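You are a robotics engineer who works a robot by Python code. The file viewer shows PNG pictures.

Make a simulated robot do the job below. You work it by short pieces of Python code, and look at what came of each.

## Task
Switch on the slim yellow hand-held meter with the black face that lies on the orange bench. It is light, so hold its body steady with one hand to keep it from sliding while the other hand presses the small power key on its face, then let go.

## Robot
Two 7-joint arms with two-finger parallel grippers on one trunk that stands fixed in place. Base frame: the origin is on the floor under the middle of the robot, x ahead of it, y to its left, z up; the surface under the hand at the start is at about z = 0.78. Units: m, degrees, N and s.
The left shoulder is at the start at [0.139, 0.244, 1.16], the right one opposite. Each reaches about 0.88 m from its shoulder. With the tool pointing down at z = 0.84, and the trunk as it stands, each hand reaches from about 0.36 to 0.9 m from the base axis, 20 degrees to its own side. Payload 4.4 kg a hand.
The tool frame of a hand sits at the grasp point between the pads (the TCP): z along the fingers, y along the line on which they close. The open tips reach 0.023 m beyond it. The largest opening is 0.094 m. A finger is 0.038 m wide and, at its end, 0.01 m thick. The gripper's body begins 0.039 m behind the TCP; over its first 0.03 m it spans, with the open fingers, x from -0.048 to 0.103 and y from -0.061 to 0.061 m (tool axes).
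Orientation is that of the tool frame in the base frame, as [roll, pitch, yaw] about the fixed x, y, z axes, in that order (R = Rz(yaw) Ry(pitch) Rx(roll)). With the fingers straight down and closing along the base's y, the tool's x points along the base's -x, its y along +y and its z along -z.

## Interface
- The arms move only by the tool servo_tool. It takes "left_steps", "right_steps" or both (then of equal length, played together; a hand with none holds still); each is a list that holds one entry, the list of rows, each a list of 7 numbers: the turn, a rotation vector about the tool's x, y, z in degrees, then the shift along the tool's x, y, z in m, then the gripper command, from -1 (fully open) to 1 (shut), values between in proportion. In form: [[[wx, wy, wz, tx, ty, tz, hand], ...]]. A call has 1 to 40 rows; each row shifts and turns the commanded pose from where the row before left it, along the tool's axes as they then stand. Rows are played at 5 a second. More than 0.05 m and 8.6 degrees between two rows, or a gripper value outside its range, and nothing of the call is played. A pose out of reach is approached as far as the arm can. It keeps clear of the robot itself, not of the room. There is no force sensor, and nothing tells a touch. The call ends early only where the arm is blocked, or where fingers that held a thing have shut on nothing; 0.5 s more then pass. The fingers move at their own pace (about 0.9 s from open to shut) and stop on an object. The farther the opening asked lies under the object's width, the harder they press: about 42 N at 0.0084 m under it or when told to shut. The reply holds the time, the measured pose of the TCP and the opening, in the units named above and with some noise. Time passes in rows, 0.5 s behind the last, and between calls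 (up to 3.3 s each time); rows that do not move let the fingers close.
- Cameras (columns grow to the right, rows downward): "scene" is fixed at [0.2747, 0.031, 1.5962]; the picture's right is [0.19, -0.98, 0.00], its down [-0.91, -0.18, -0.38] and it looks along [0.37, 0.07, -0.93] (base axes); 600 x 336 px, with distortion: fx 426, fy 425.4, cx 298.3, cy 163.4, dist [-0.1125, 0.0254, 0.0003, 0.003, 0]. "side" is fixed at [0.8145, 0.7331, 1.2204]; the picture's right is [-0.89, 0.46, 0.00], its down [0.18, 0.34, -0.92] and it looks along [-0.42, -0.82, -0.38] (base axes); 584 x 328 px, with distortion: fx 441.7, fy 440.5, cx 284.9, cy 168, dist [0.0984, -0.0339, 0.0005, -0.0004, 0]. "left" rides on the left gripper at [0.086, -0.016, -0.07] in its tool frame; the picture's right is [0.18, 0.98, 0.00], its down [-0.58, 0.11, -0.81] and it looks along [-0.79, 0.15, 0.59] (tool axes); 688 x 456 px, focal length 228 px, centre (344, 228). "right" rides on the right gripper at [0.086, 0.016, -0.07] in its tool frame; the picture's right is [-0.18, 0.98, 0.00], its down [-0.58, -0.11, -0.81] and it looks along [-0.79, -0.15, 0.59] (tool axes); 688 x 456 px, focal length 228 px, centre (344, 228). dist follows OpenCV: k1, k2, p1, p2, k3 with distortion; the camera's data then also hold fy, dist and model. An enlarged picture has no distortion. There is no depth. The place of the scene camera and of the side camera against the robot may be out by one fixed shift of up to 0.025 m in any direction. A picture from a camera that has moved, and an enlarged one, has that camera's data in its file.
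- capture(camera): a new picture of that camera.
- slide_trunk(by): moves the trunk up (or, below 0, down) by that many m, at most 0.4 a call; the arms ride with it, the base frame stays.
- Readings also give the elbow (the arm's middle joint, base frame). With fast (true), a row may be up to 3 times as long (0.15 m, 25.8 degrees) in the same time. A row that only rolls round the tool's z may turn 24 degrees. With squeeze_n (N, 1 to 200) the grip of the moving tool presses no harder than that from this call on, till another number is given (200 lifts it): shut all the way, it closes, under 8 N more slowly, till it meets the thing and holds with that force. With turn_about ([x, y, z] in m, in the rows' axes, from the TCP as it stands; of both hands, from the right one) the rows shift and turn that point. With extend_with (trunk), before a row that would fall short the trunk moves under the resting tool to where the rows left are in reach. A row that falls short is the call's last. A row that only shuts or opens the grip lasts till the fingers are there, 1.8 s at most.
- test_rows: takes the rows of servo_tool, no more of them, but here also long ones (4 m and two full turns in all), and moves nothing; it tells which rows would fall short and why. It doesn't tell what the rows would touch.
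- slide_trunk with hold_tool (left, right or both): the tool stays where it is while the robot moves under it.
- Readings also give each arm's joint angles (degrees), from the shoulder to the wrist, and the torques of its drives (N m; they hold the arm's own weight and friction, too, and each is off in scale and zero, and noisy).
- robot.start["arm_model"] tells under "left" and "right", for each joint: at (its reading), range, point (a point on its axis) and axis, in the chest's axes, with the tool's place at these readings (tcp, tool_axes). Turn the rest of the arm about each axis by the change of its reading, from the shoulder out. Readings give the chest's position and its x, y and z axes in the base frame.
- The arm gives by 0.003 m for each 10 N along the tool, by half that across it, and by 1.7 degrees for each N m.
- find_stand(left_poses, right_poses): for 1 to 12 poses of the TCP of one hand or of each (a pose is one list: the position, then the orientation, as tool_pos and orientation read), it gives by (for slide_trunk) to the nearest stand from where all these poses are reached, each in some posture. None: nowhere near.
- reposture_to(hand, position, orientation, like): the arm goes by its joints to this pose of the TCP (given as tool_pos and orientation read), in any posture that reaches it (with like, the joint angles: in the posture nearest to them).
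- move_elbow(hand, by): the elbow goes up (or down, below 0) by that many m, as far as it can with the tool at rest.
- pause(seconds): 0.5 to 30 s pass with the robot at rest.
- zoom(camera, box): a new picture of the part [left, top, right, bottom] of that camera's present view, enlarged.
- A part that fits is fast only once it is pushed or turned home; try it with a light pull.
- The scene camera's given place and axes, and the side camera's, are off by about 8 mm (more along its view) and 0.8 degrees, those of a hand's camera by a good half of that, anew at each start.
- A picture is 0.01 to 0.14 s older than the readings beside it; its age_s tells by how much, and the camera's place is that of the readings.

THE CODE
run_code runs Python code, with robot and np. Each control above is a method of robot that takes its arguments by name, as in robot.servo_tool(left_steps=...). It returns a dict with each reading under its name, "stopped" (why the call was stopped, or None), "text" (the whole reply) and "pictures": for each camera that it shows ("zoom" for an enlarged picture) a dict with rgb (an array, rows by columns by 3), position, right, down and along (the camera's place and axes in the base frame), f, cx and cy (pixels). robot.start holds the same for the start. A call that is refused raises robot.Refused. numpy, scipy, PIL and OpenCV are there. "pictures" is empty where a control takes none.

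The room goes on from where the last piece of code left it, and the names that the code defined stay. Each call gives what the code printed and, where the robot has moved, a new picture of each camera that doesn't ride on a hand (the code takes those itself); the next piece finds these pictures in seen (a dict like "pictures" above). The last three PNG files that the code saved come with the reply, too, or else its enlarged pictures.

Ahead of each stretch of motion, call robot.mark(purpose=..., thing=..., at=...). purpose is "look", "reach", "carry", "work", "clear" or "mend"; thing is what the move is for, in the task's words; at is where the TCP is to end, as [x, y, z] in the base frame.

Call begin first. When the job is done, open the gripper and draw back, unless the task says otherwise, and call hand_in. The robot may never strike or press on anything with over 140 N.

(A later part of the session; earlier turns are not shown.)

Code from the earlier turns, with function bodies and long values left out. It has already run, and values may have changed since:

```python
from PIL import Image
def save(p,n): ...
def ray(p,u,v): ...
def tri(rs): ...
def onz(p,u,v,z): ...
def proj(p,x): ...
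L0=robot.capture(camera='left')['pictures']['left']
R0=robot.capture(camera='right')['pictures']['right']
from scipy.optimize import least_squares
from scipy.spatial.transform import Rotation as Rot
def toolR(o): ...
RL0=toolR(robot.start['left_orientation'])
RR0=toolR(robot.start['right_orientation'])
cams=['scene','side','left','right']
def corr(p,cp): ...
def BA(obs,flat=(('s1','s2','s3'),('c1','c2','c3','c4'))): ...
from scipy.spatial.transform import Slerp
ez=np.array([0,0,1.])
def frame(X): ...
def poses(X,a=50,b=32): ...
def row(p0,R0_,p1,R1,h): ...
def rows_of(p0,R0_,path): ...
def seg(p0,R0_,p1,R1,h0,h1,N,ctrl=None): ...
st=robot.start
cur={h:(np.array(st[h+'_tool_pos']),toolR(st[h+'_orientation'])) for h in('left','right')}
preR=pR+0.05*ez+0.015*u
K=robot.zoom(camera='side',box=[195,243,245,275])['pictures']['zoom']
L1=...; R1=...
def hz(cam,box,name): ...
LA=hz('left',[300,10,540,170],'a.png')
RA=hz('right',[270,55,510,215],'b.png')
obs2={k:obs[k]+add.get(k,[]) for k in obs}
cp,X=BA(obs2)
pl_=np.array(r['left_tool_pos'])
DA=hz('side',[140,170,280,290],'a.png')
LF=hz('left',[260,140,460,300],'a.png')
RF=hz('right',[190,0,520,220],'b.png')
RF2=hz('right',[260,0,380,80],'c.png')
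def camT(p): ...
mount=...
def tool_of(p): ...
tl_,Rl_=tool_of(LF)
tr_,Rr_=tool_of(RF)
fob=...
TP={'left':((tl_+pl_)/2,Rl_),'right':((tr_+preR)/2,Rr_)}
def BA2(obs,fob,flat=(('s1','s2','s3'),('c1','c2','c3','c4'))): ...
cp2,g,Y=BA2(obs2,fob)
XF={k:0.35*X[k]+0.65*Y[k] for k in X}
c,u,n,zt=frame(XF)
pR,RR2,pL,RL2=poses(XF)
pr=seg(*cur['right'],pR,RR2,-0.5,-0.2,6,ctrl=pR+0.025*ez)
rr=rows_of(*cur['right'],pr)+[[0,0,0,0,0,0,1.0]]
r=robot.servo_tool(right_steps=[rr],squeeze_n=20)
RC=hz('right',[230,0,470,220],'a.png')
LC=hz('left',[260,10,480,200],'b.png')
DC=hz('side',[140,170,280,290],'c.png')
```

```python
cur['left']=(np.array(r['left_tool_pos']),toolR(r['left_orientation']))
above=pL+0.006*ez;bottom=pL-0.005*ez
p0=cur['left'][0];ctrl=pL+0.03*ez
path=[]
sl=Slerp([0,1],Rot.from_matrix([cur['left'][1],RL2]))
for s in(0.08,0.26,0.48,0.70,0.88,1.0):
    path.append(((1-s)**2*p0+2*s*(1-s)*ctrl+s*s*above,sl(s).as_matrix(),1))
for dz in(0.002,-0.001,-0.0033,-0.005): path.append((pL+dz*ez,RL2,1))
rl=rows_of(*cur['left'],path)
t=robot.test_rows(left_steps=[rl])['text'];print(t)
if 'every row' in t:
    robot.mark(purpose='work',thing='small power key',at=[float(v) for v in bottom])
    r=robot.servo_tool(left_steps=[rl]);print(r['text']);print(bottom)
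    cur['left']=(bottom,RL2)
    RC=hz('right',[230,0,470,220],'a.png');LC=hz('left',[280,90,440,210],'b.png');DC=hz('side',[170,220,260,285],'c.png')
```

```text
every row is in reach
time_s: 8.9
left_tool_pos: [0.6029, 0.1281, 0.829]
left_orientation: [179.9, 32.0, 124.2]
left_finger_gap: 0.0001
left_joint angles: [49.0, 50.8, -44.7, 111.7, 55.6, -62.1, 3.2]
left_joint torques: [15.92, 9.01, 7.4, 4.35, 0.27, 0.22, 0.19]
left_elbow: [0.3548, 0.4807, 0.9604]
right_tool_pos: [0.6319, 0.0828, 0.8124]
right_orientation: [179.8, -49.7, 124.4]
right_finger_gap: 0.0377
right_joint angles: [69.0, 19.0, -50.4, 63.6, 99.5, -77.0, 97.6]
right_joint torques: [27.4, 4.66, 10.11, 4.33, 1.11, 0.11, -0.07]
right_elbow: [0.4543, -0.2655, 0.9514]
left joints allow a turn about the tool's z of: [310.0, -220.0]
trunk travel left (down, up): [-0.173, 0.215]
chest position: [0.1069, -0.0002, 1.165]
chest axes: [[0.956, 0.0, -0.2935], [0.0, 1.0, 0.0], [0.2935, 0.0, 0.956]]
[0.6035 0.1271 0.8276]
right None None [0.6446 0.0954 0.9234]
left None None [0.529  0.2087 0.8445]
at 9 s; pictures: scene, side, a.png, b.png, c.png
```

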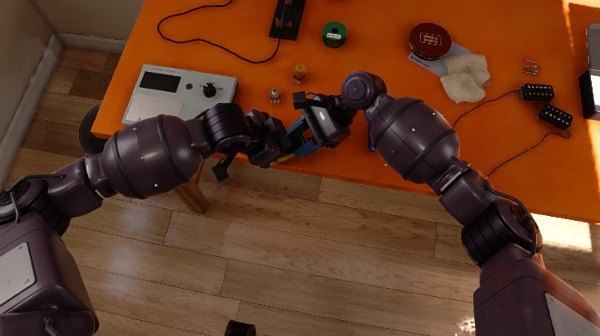

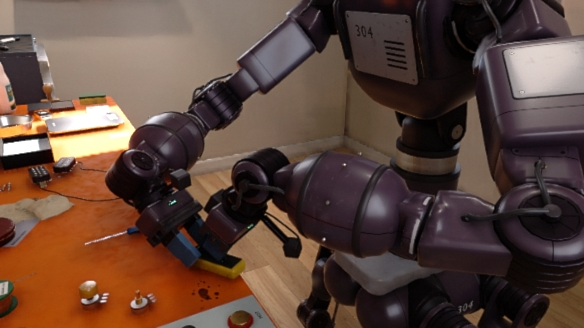

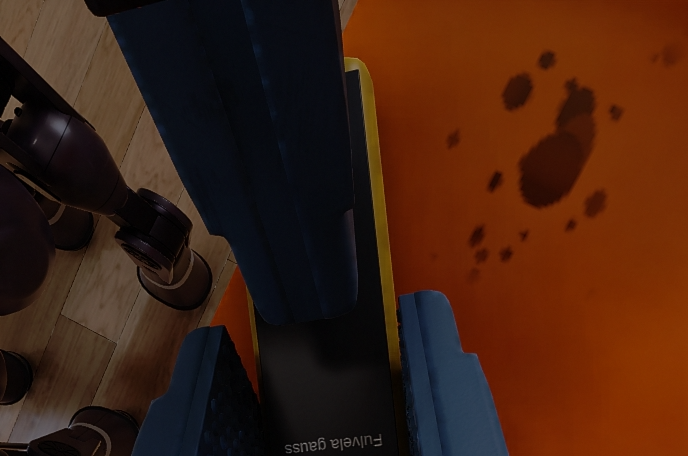

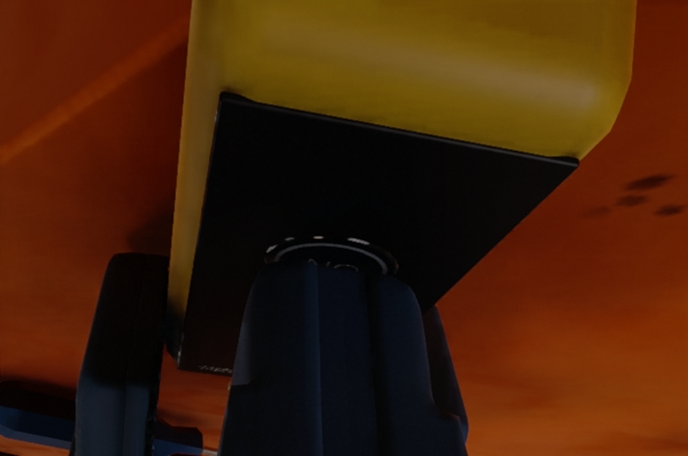

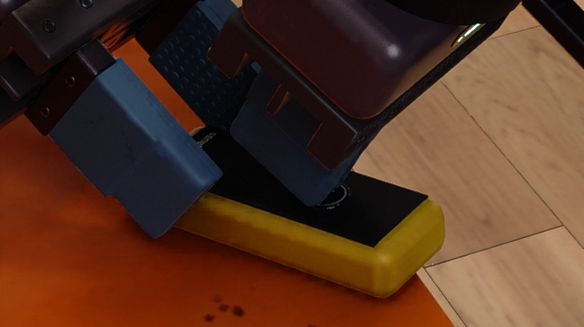

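```python
K2=hz('side',[195,243,245,275],'k2.png')
def br(a,g=0.55): return (255*(np.asarray(a)/255.)**g).astype(np.uint8)
a=br(K['rgb'])[90:230,220:400];b=br(K2['rgb'])[90:230,220:400]
Image.fromarray(np.hstack([a,b])).resize((1440,560),Image.BICUBIC).save('a.png')
Image.fromarray(br(LC['rgb'])).save('b.png')
RC=hz('right',[280,100,400,230],'k2.png');Image.fromarray(br(RC['rgb'])).save('c.png')
q=corr(LC,cp2)
for k in('c1','c2','c4'): print(k,proj(q,Y[k]))
for dz in(0,-.001,-.002): print(dz,proj(q,Y['key']+dz*ez),proj(q,Y['key']+dz*ez-0.0068*u))
```

```text
right None None [0.6446 0.0954 0.9234]
c1 [590.472  158.9277]
c2 [231.9288  91.8999]
c4 [184.1209 367.1099]
0 [337.9829 276.445 ] [351.3288 255.1374]
-0.001 [338.7837 268.3371] [352.1736 246.4862]
-0.002 [339.5833 260.2424] [353.017  237.8501]
at 9 s; pictures: b.png, k2.png, c.png
```

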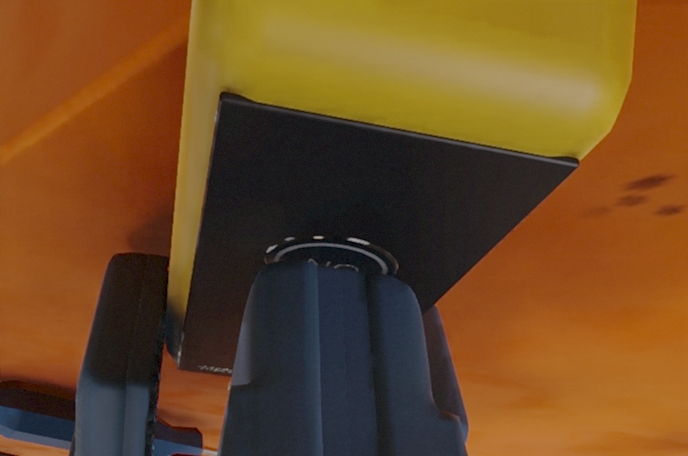

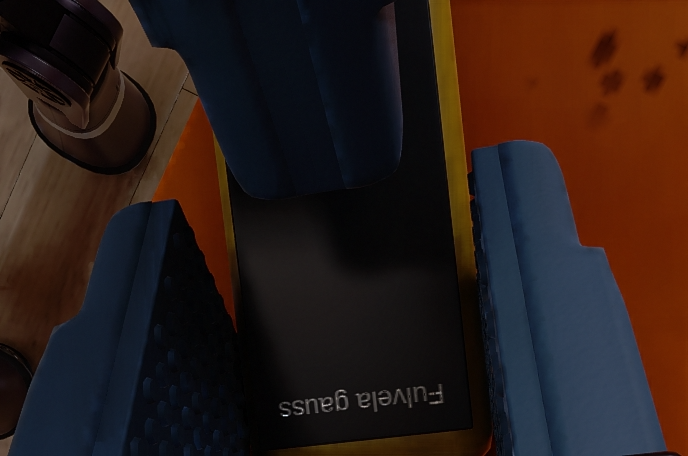

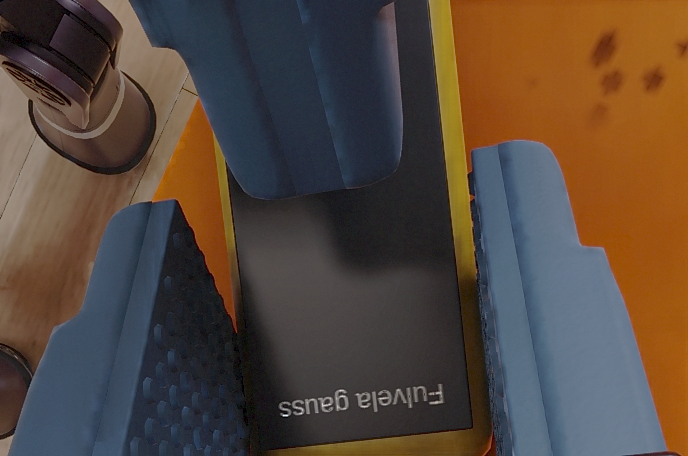

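View /workdir/runs/start0/a.png

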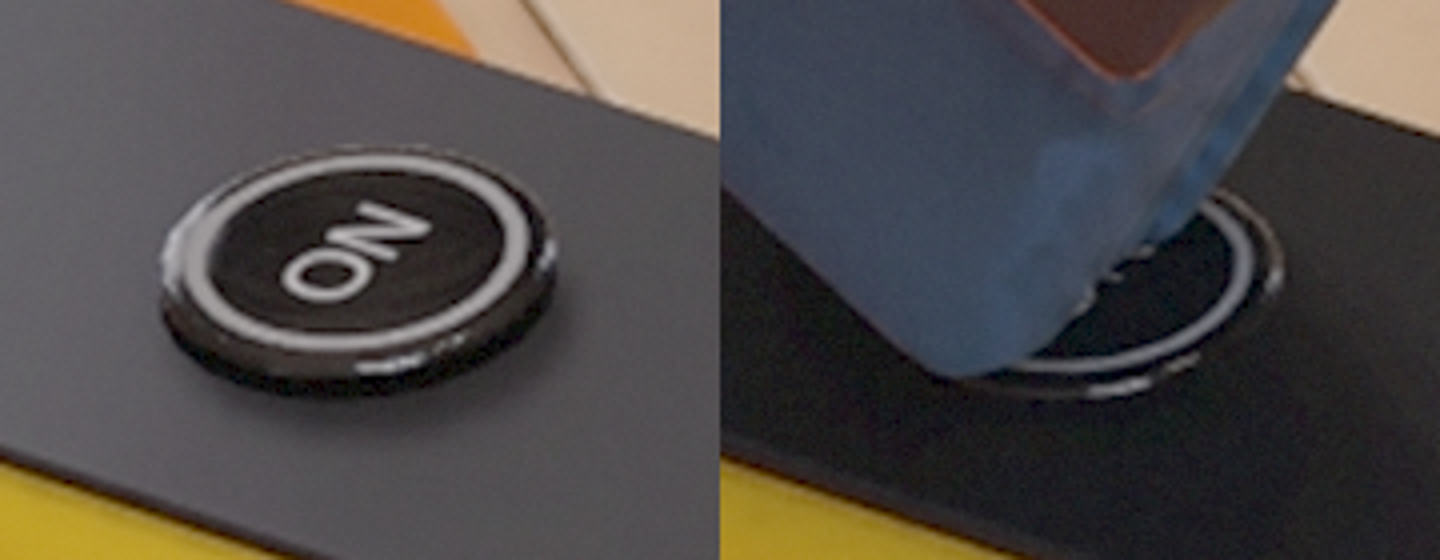

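```python
bottom2=bottom-0.002*ez
rl=rows_of(*cur['left'],[(bottom-0.001*ez,RL2,1),(bottom2,RL2,1)])
robot.mark(purpose='work',thing='small power key',at=[float(v) for v in bottom2])
r=robot.servo_tool(left_steps=[rl]);print(r['text']);print(bottom2)
cur['left']=(bottom2,RL2)
K3=robot.zoom(camera='side',box=[195,243,245,275])['pictures']['zoom']
LD=robot.zoom(camera='left',box=[280,90,440,210])['pictures']['zoom']
RD=robot.zoom(camera='right',box=[280,100,400,230])['pictures']['zoom']
Image.fromarray(np.hstack([br(k['rgb'])[90:230,220:400] for k in(K2,K3)])).resize((1440,560),Image.BICUBIC).save('a.png')
Image.fromarray(br(LD['rgb'])).save('b.png');Image.fromarray(br(RD['rgb'])).save('c.png')
```

```text
time_s: 9.4
left_tool_pos: [0.6027, 0.1281, 0.8288]
left_orientation: [179.7, 32.1, 124.0]
left_finger_gap: 0.0001
left_joint angles: [48.9, 50.8, -44.8, 111.6, 55.5, -62.0, 3.1]
left_joint torques: [14.04, 9.12, 5.98, 3.54, 0.18, 0.05, 0.19]
left_elbow: [0.3519, 0.481, 0.9609]
right_tool_pos: [0.6318, 0.0828, 0.8124]
right_orientation: [179.8, -49.7, 124.4]
right_finger_gap: 0.0377
right_joint angles: [69.0, 18.9, -50.4, 63.5, 99.5, -77.1, 97.5]
right_joint torques: [27.41, 4.52, 9.53, 4.55, 1.01, 0.01, 0.01]
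right_elbow: [0.4543, -0.2655, 0.9514]
left joints allow a turn about the tool's z of: [310.0, -220.0]
trunk travel left (down, up): [-0.173, 0.215]
chest position: [0.1057, -0.0003, 1.1671]
chest axes: [[0.9561, 0.0, -0.2929], [0.0, 1.0, 0.0001], [0.2929, -0.0001, 0.9561]]
[0.6035 0.1271 0.8256]
at 9 s; pictures: scene, side, a.png, b.png, c.png
```

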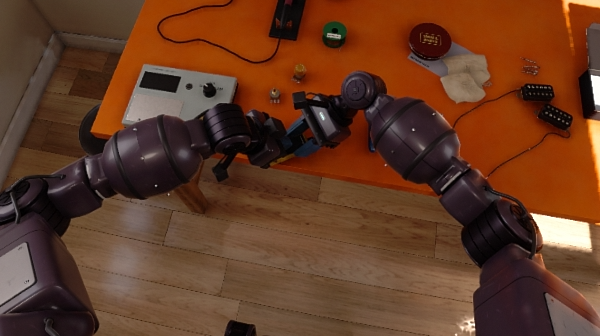

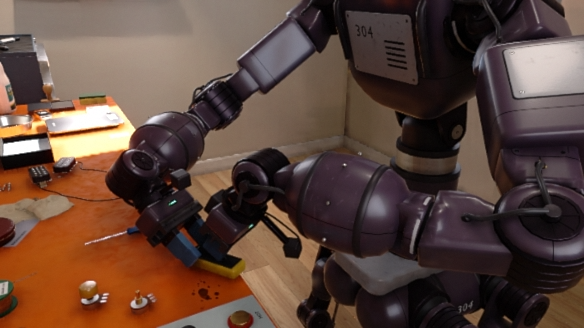

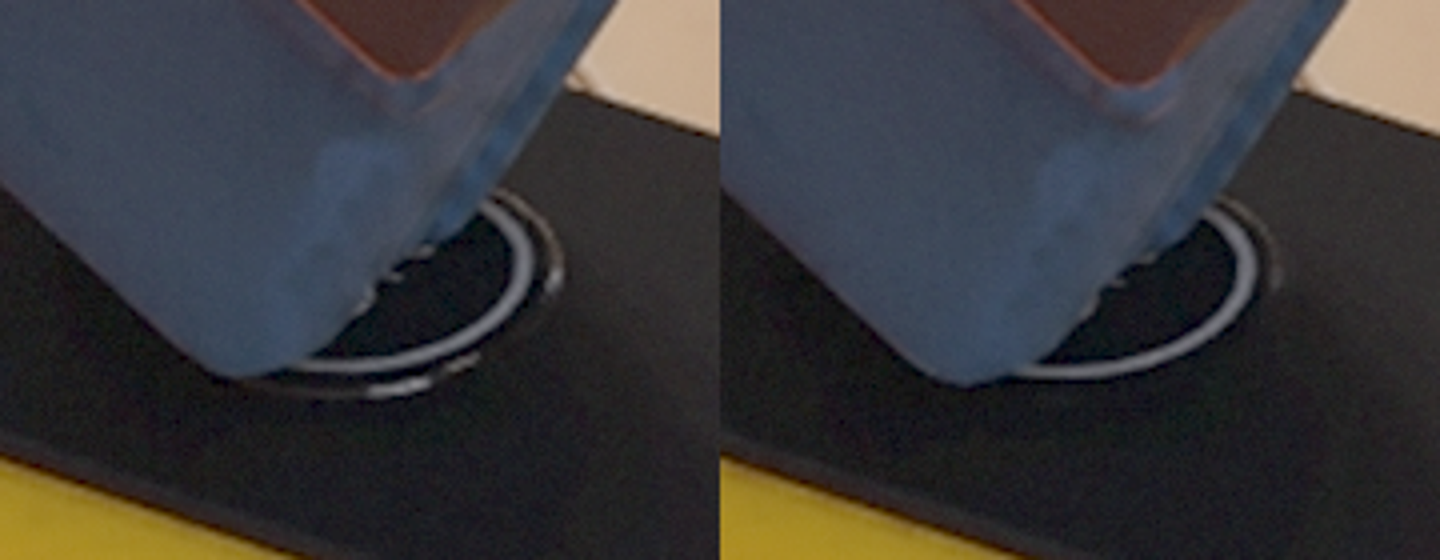

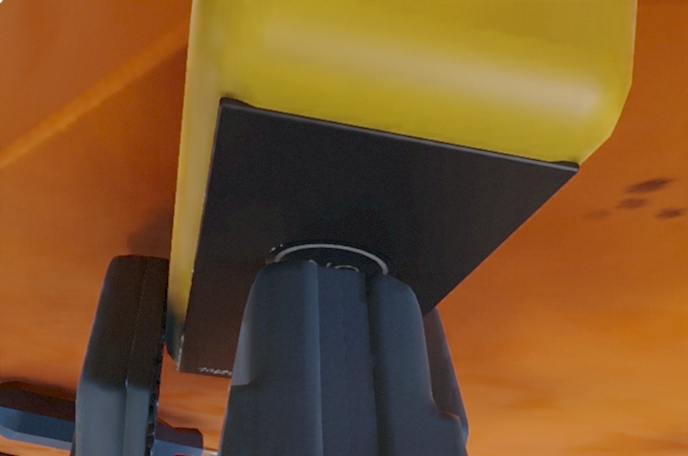

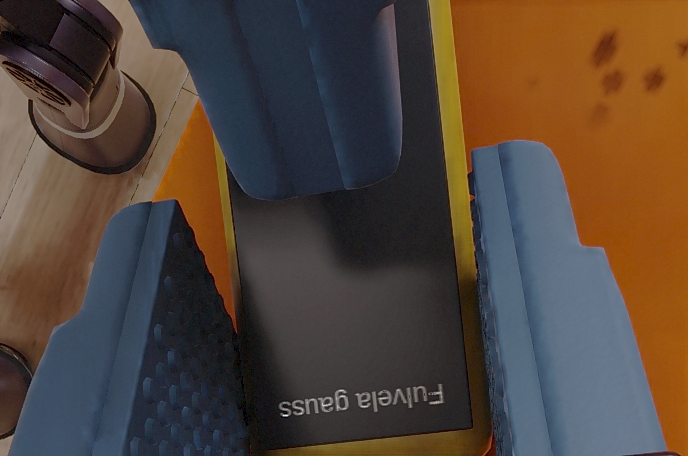

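```python
cur['left']=(np.array(r['left_tool_pos']),toolR(r['left_orientation']))
upL=pL+0.045*ez-0.025*u
rl=rows_of(*cur['left'],seg(*cur['left'],upL,RL2,1,1,5,ctrl=pL+0.025*ez))
robot.mark(purpose='clear',thing='small power key',at=[float(v) for v in upL])
r=robot.servo_tool(left_steps=[rl]);print(r['text']);print(upL)
cur['left']=(upL,RL2)
K4=robot.zoom(camera='side',box=[195,243,245,275])['pictures']['zoom']
Image.fromarray(np.hstack([br(k['rgb'])[90:230,220:400] for k in(K,K4)])).resize((1440,560),Image.BICUBIC).save('a.png')
RE=hz('right',[230,10,470,230],'b.png');DE=hz('side',[170,220,260,285],'c.png')
```

```text
time_s: 10.9
left_tool_pos: [0.5885, 0.1462, 0.8726]
left_orientation: [180.0, 32.0, 124.0]
left_finger_gap: 0.0001
left_joint angles: [49.0, 55.9, -41.3, 118.1, 59.5, -64.9, 5.0]
left_joint torques: [17.06, 9.56, 8.96, 3.59, 0.16, 0.52, 0.14]
left_elbow: [0.3501, 0.5073, 0.9822]
right_tool_pos: [0.632, 0.0829, 0.8124]
right_orientation: [179.8, -49.7, 124.4]
right_finger_gap: 0.0377
right_joint angles: [69.0, 19.0, -50.4, 63.6, 99.5, -77.0, 97.6]
right_joint torques: [28.11, 4.65, 10.02, 4.69, 1.05, 0.0, 0.04]
right_elbow: [0.4568, -0.267, 0.9513]
left joints allow a turn about the tool's z of: [300.0, -220.0]
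trunk travel left (down, up): [-0.173, 0.215]
chest position: [0.1051, 0.0003, 1.165]
chest axes: [[0.9558, 0.0, -0.294], [0.0, 1.0, 0.0], [0.294, 0.0, 0.9558]]
[0.5894 0.1478 0.8776]
right None None [0.6448 0.0954 0.9234]
at 11 s; pictures: scene, side, a.png, b.png, c.png
```

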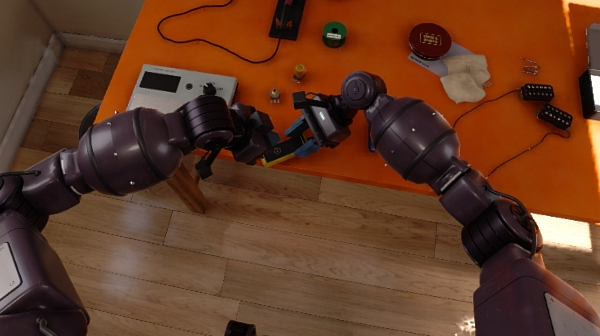

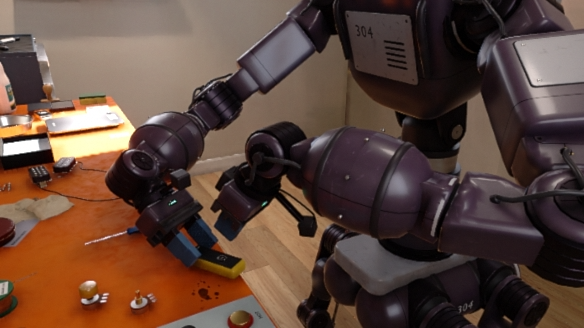

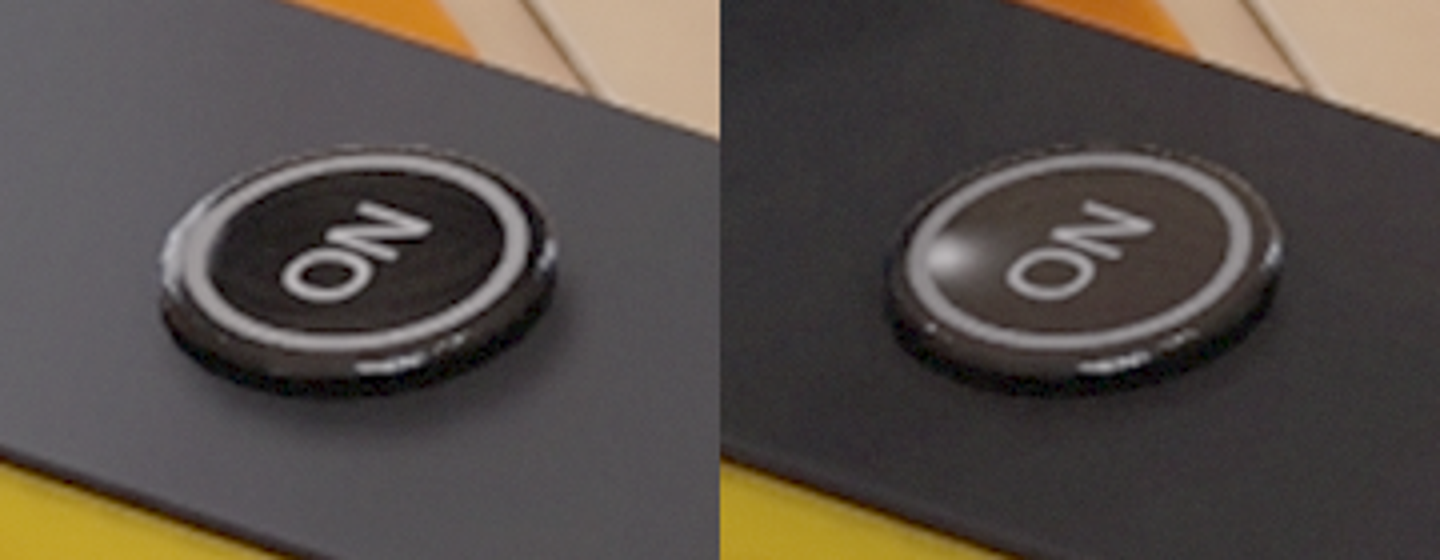

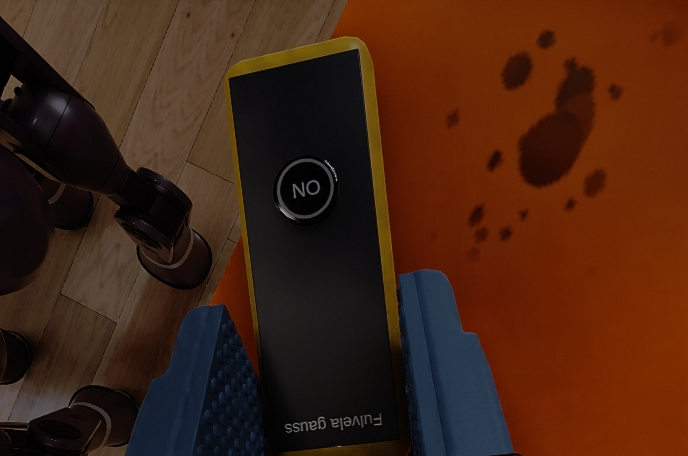

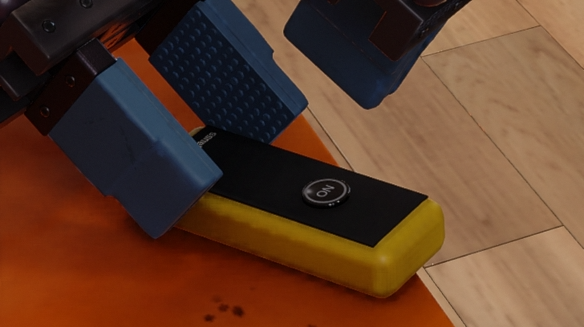

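```python
import cv2
from scipy.ndimage import map_coordinates, gaussian_filter
def gray(p): return gaussian_filter(np.asarray(p['rgb']).astype(float).mean(2),0.6)
def ringfit(p,angs,x0,free):
    p=dict(p,cam='side',Rt=np.eye(3));q=corr(p,cp2);G=gray(p)
    from scipy.optimize import minimize
    def f(v):
        x=x0.copy();x[free]+=v*1e-3
        P=np.array([proj(q,x[:3]+x[3]*(np.cos(a)*u+np.sin(a)*n)) for a in angs])
        return -map_coordinates(G,[P[:,1],P[:,0]],order=1).mean()
    if len(free)==1:
        vs=np.arange(-2.2,0.5,0.02);return vs[np.argmin([f(np.array([v])) for v in vs])]
    s=minimize(f,np.zeros(len(free)),method='Nelder-Mead',options=dict(initial_simplex=np.vstack([np.zeros(3),0.3*np.eye(3)])));x=x0.copy();x[free]+=s.x*1e-3;return x
x4=ringfit(K4,np.linspace(0,2*np.pi,90),np.r_[Y['key'],0.0064],[0,1,3]);print(x4)
an=np.radians(np.linspace(120,230,50))
for nm,k in(('before',K),('press1',K2),('press2',K3),('after',K4)): print(nm,ringfit(k,an,x4,[2]))
RG=robot.zoom(camera='right',box=[290,20,400,240])['pictures']['zoom']
Image.fromarray(br(RG['rgb'],0.45)).save('a.png')
SG=robot.zoom(camera='scene',box=[250,125,330,175])['pictures']['zoom'];Image.fromarray(br(SG['rgb'],0.6)).save('b.png')
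LG=robot.zoom(camera='left',box=[280,10,460,180])['pictures']['zoom'];Image.fromarray(br(LG['rgb'],0.5)).save('c.png')
```

```text
[0.6013 0.1305 0.8024 0.0065]
before 0.04000000000000181
press1 -1.1799999999999993
press2 -1.4799999999999995
after 0.020000000000001794
at 11 s; pictures: a.png, b.png, c.png
```

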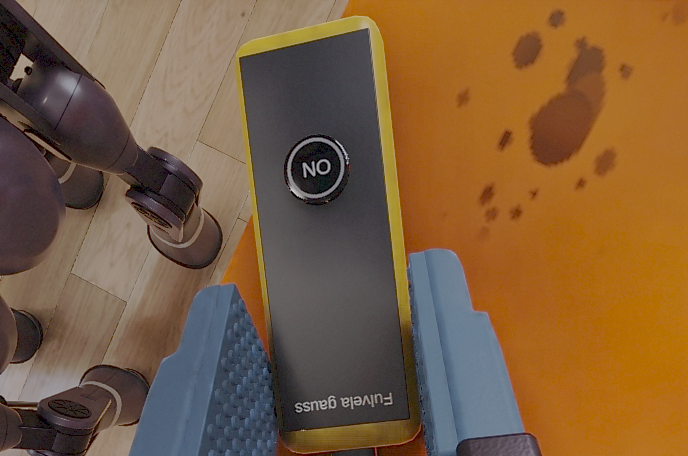

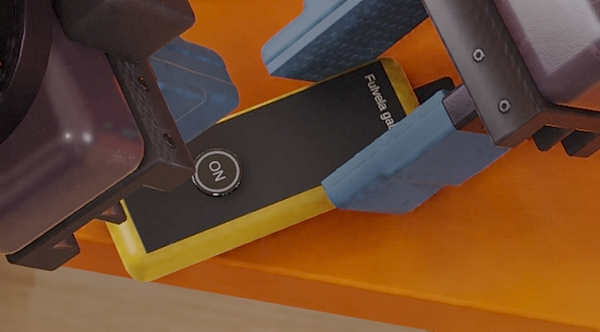

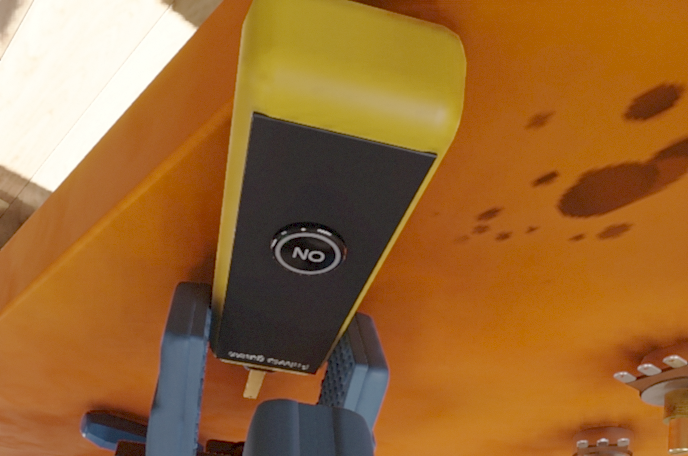

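```python
for h in('left','right'): cur[h]=(np.array(r[h+'_tool_pos']),toolR(r[h+'_orientation']))
endR=cur['right'][0]+0.14*ez+0.07*u;endL=cur['left'][0]+0.09*ez-0.07*u
pr=[(*cur['right'],-0.5)]*4+seg(*cur['right'],endR,cur['right'][1],-0.5,-1,8,ctrl=cur['right'][0]+0.08*ez+0.005*u)
pl=seg(*cur['left'],endL,cur['left'][1],1,-1,12)
rl=rows_of(*cur['left'],pl);rr=rows_of(*cur['right'],pr)
t=robot.test_rows(left_steps=[rl],right_steps=[rr])['text'];print(t)
if 'every row' in t:
    robot.mark(purpose='clear',thing='slim yellow hand-held meter',at=[float(v) for v in endR])
    r=robot.servo_tool(left_steps=[rl],right_steps=[rr]);print(r['text'])
    save(robot.zoom(camera="scene", box=[245,115,345,180])['pictures']['zoom'],'a.png')
    save(robot.zoom(camera="side", box=[160,230,260,295])['pictures']['zoom'],'b.png')
```

```text
every row is in reach
time_s: 13.8
left_tool_pos: [0.5493, 0.2055, 0.9647]
left_orientation: [-179.8, 32.0, 124.3]
left_finger_gap: 0.0938
left_joint angles: [46.8, 70.4, -30.6, 129.4, 73.4, -67.0, 6.0]
left_joint torques: [14.19, 13.16, 9.47, 2.06, 0.13, 0.55, 0.14]
left_elbow: [0.3115, 0.5609, 1.059]
right_tool_pos: [0.6703, 0.0258, 0.9521]
right_orientation: [-179.6, -49.9, 123.9]
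right_finger_gap: 0.0915
right_joint angles: [76.2, 28.7, -44.0, 71.4, 106.7, -86.8, 105.8]
right_joint torques: [29.89, 7.44, 10.91, 3.52, 0.98, 0.09, -0.06]
right_elbow: [0.4881, -0.3109, 1.0157]
left joints allow a turn about the tool's z of: [180.0, -190.0]
right joints allow a turn about the tool's z of: [70.0, -280.0]
trunk travel left (down, up): [-0.173, 0.215]
chest position: [0.1052, 0.0003, 1.165]
chest axes: [[0.9558, 0.0, -0.2941], [0.0, 1.0, 0.0], [0.2941, 0.0, 0.9558]]
at 14 s; pictures: scene, side, a.png, b.png
```

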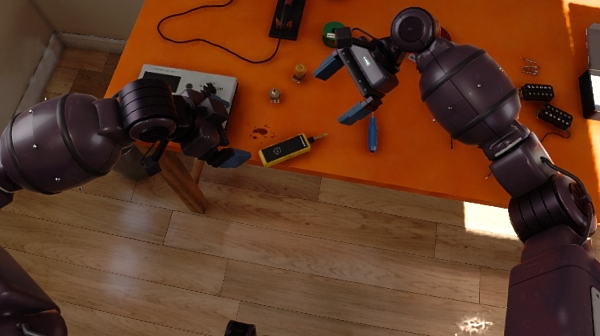

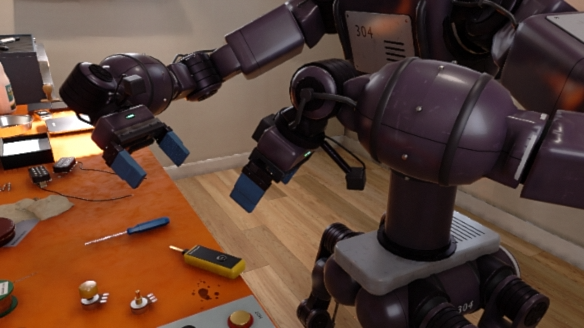

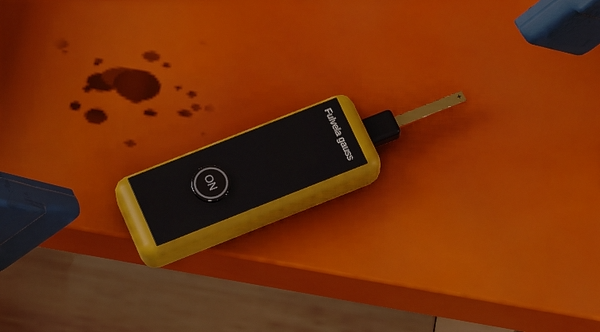

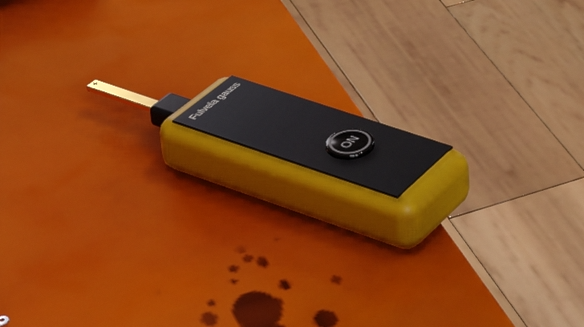

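Request:
hand_in()

```text
Handed in.
```

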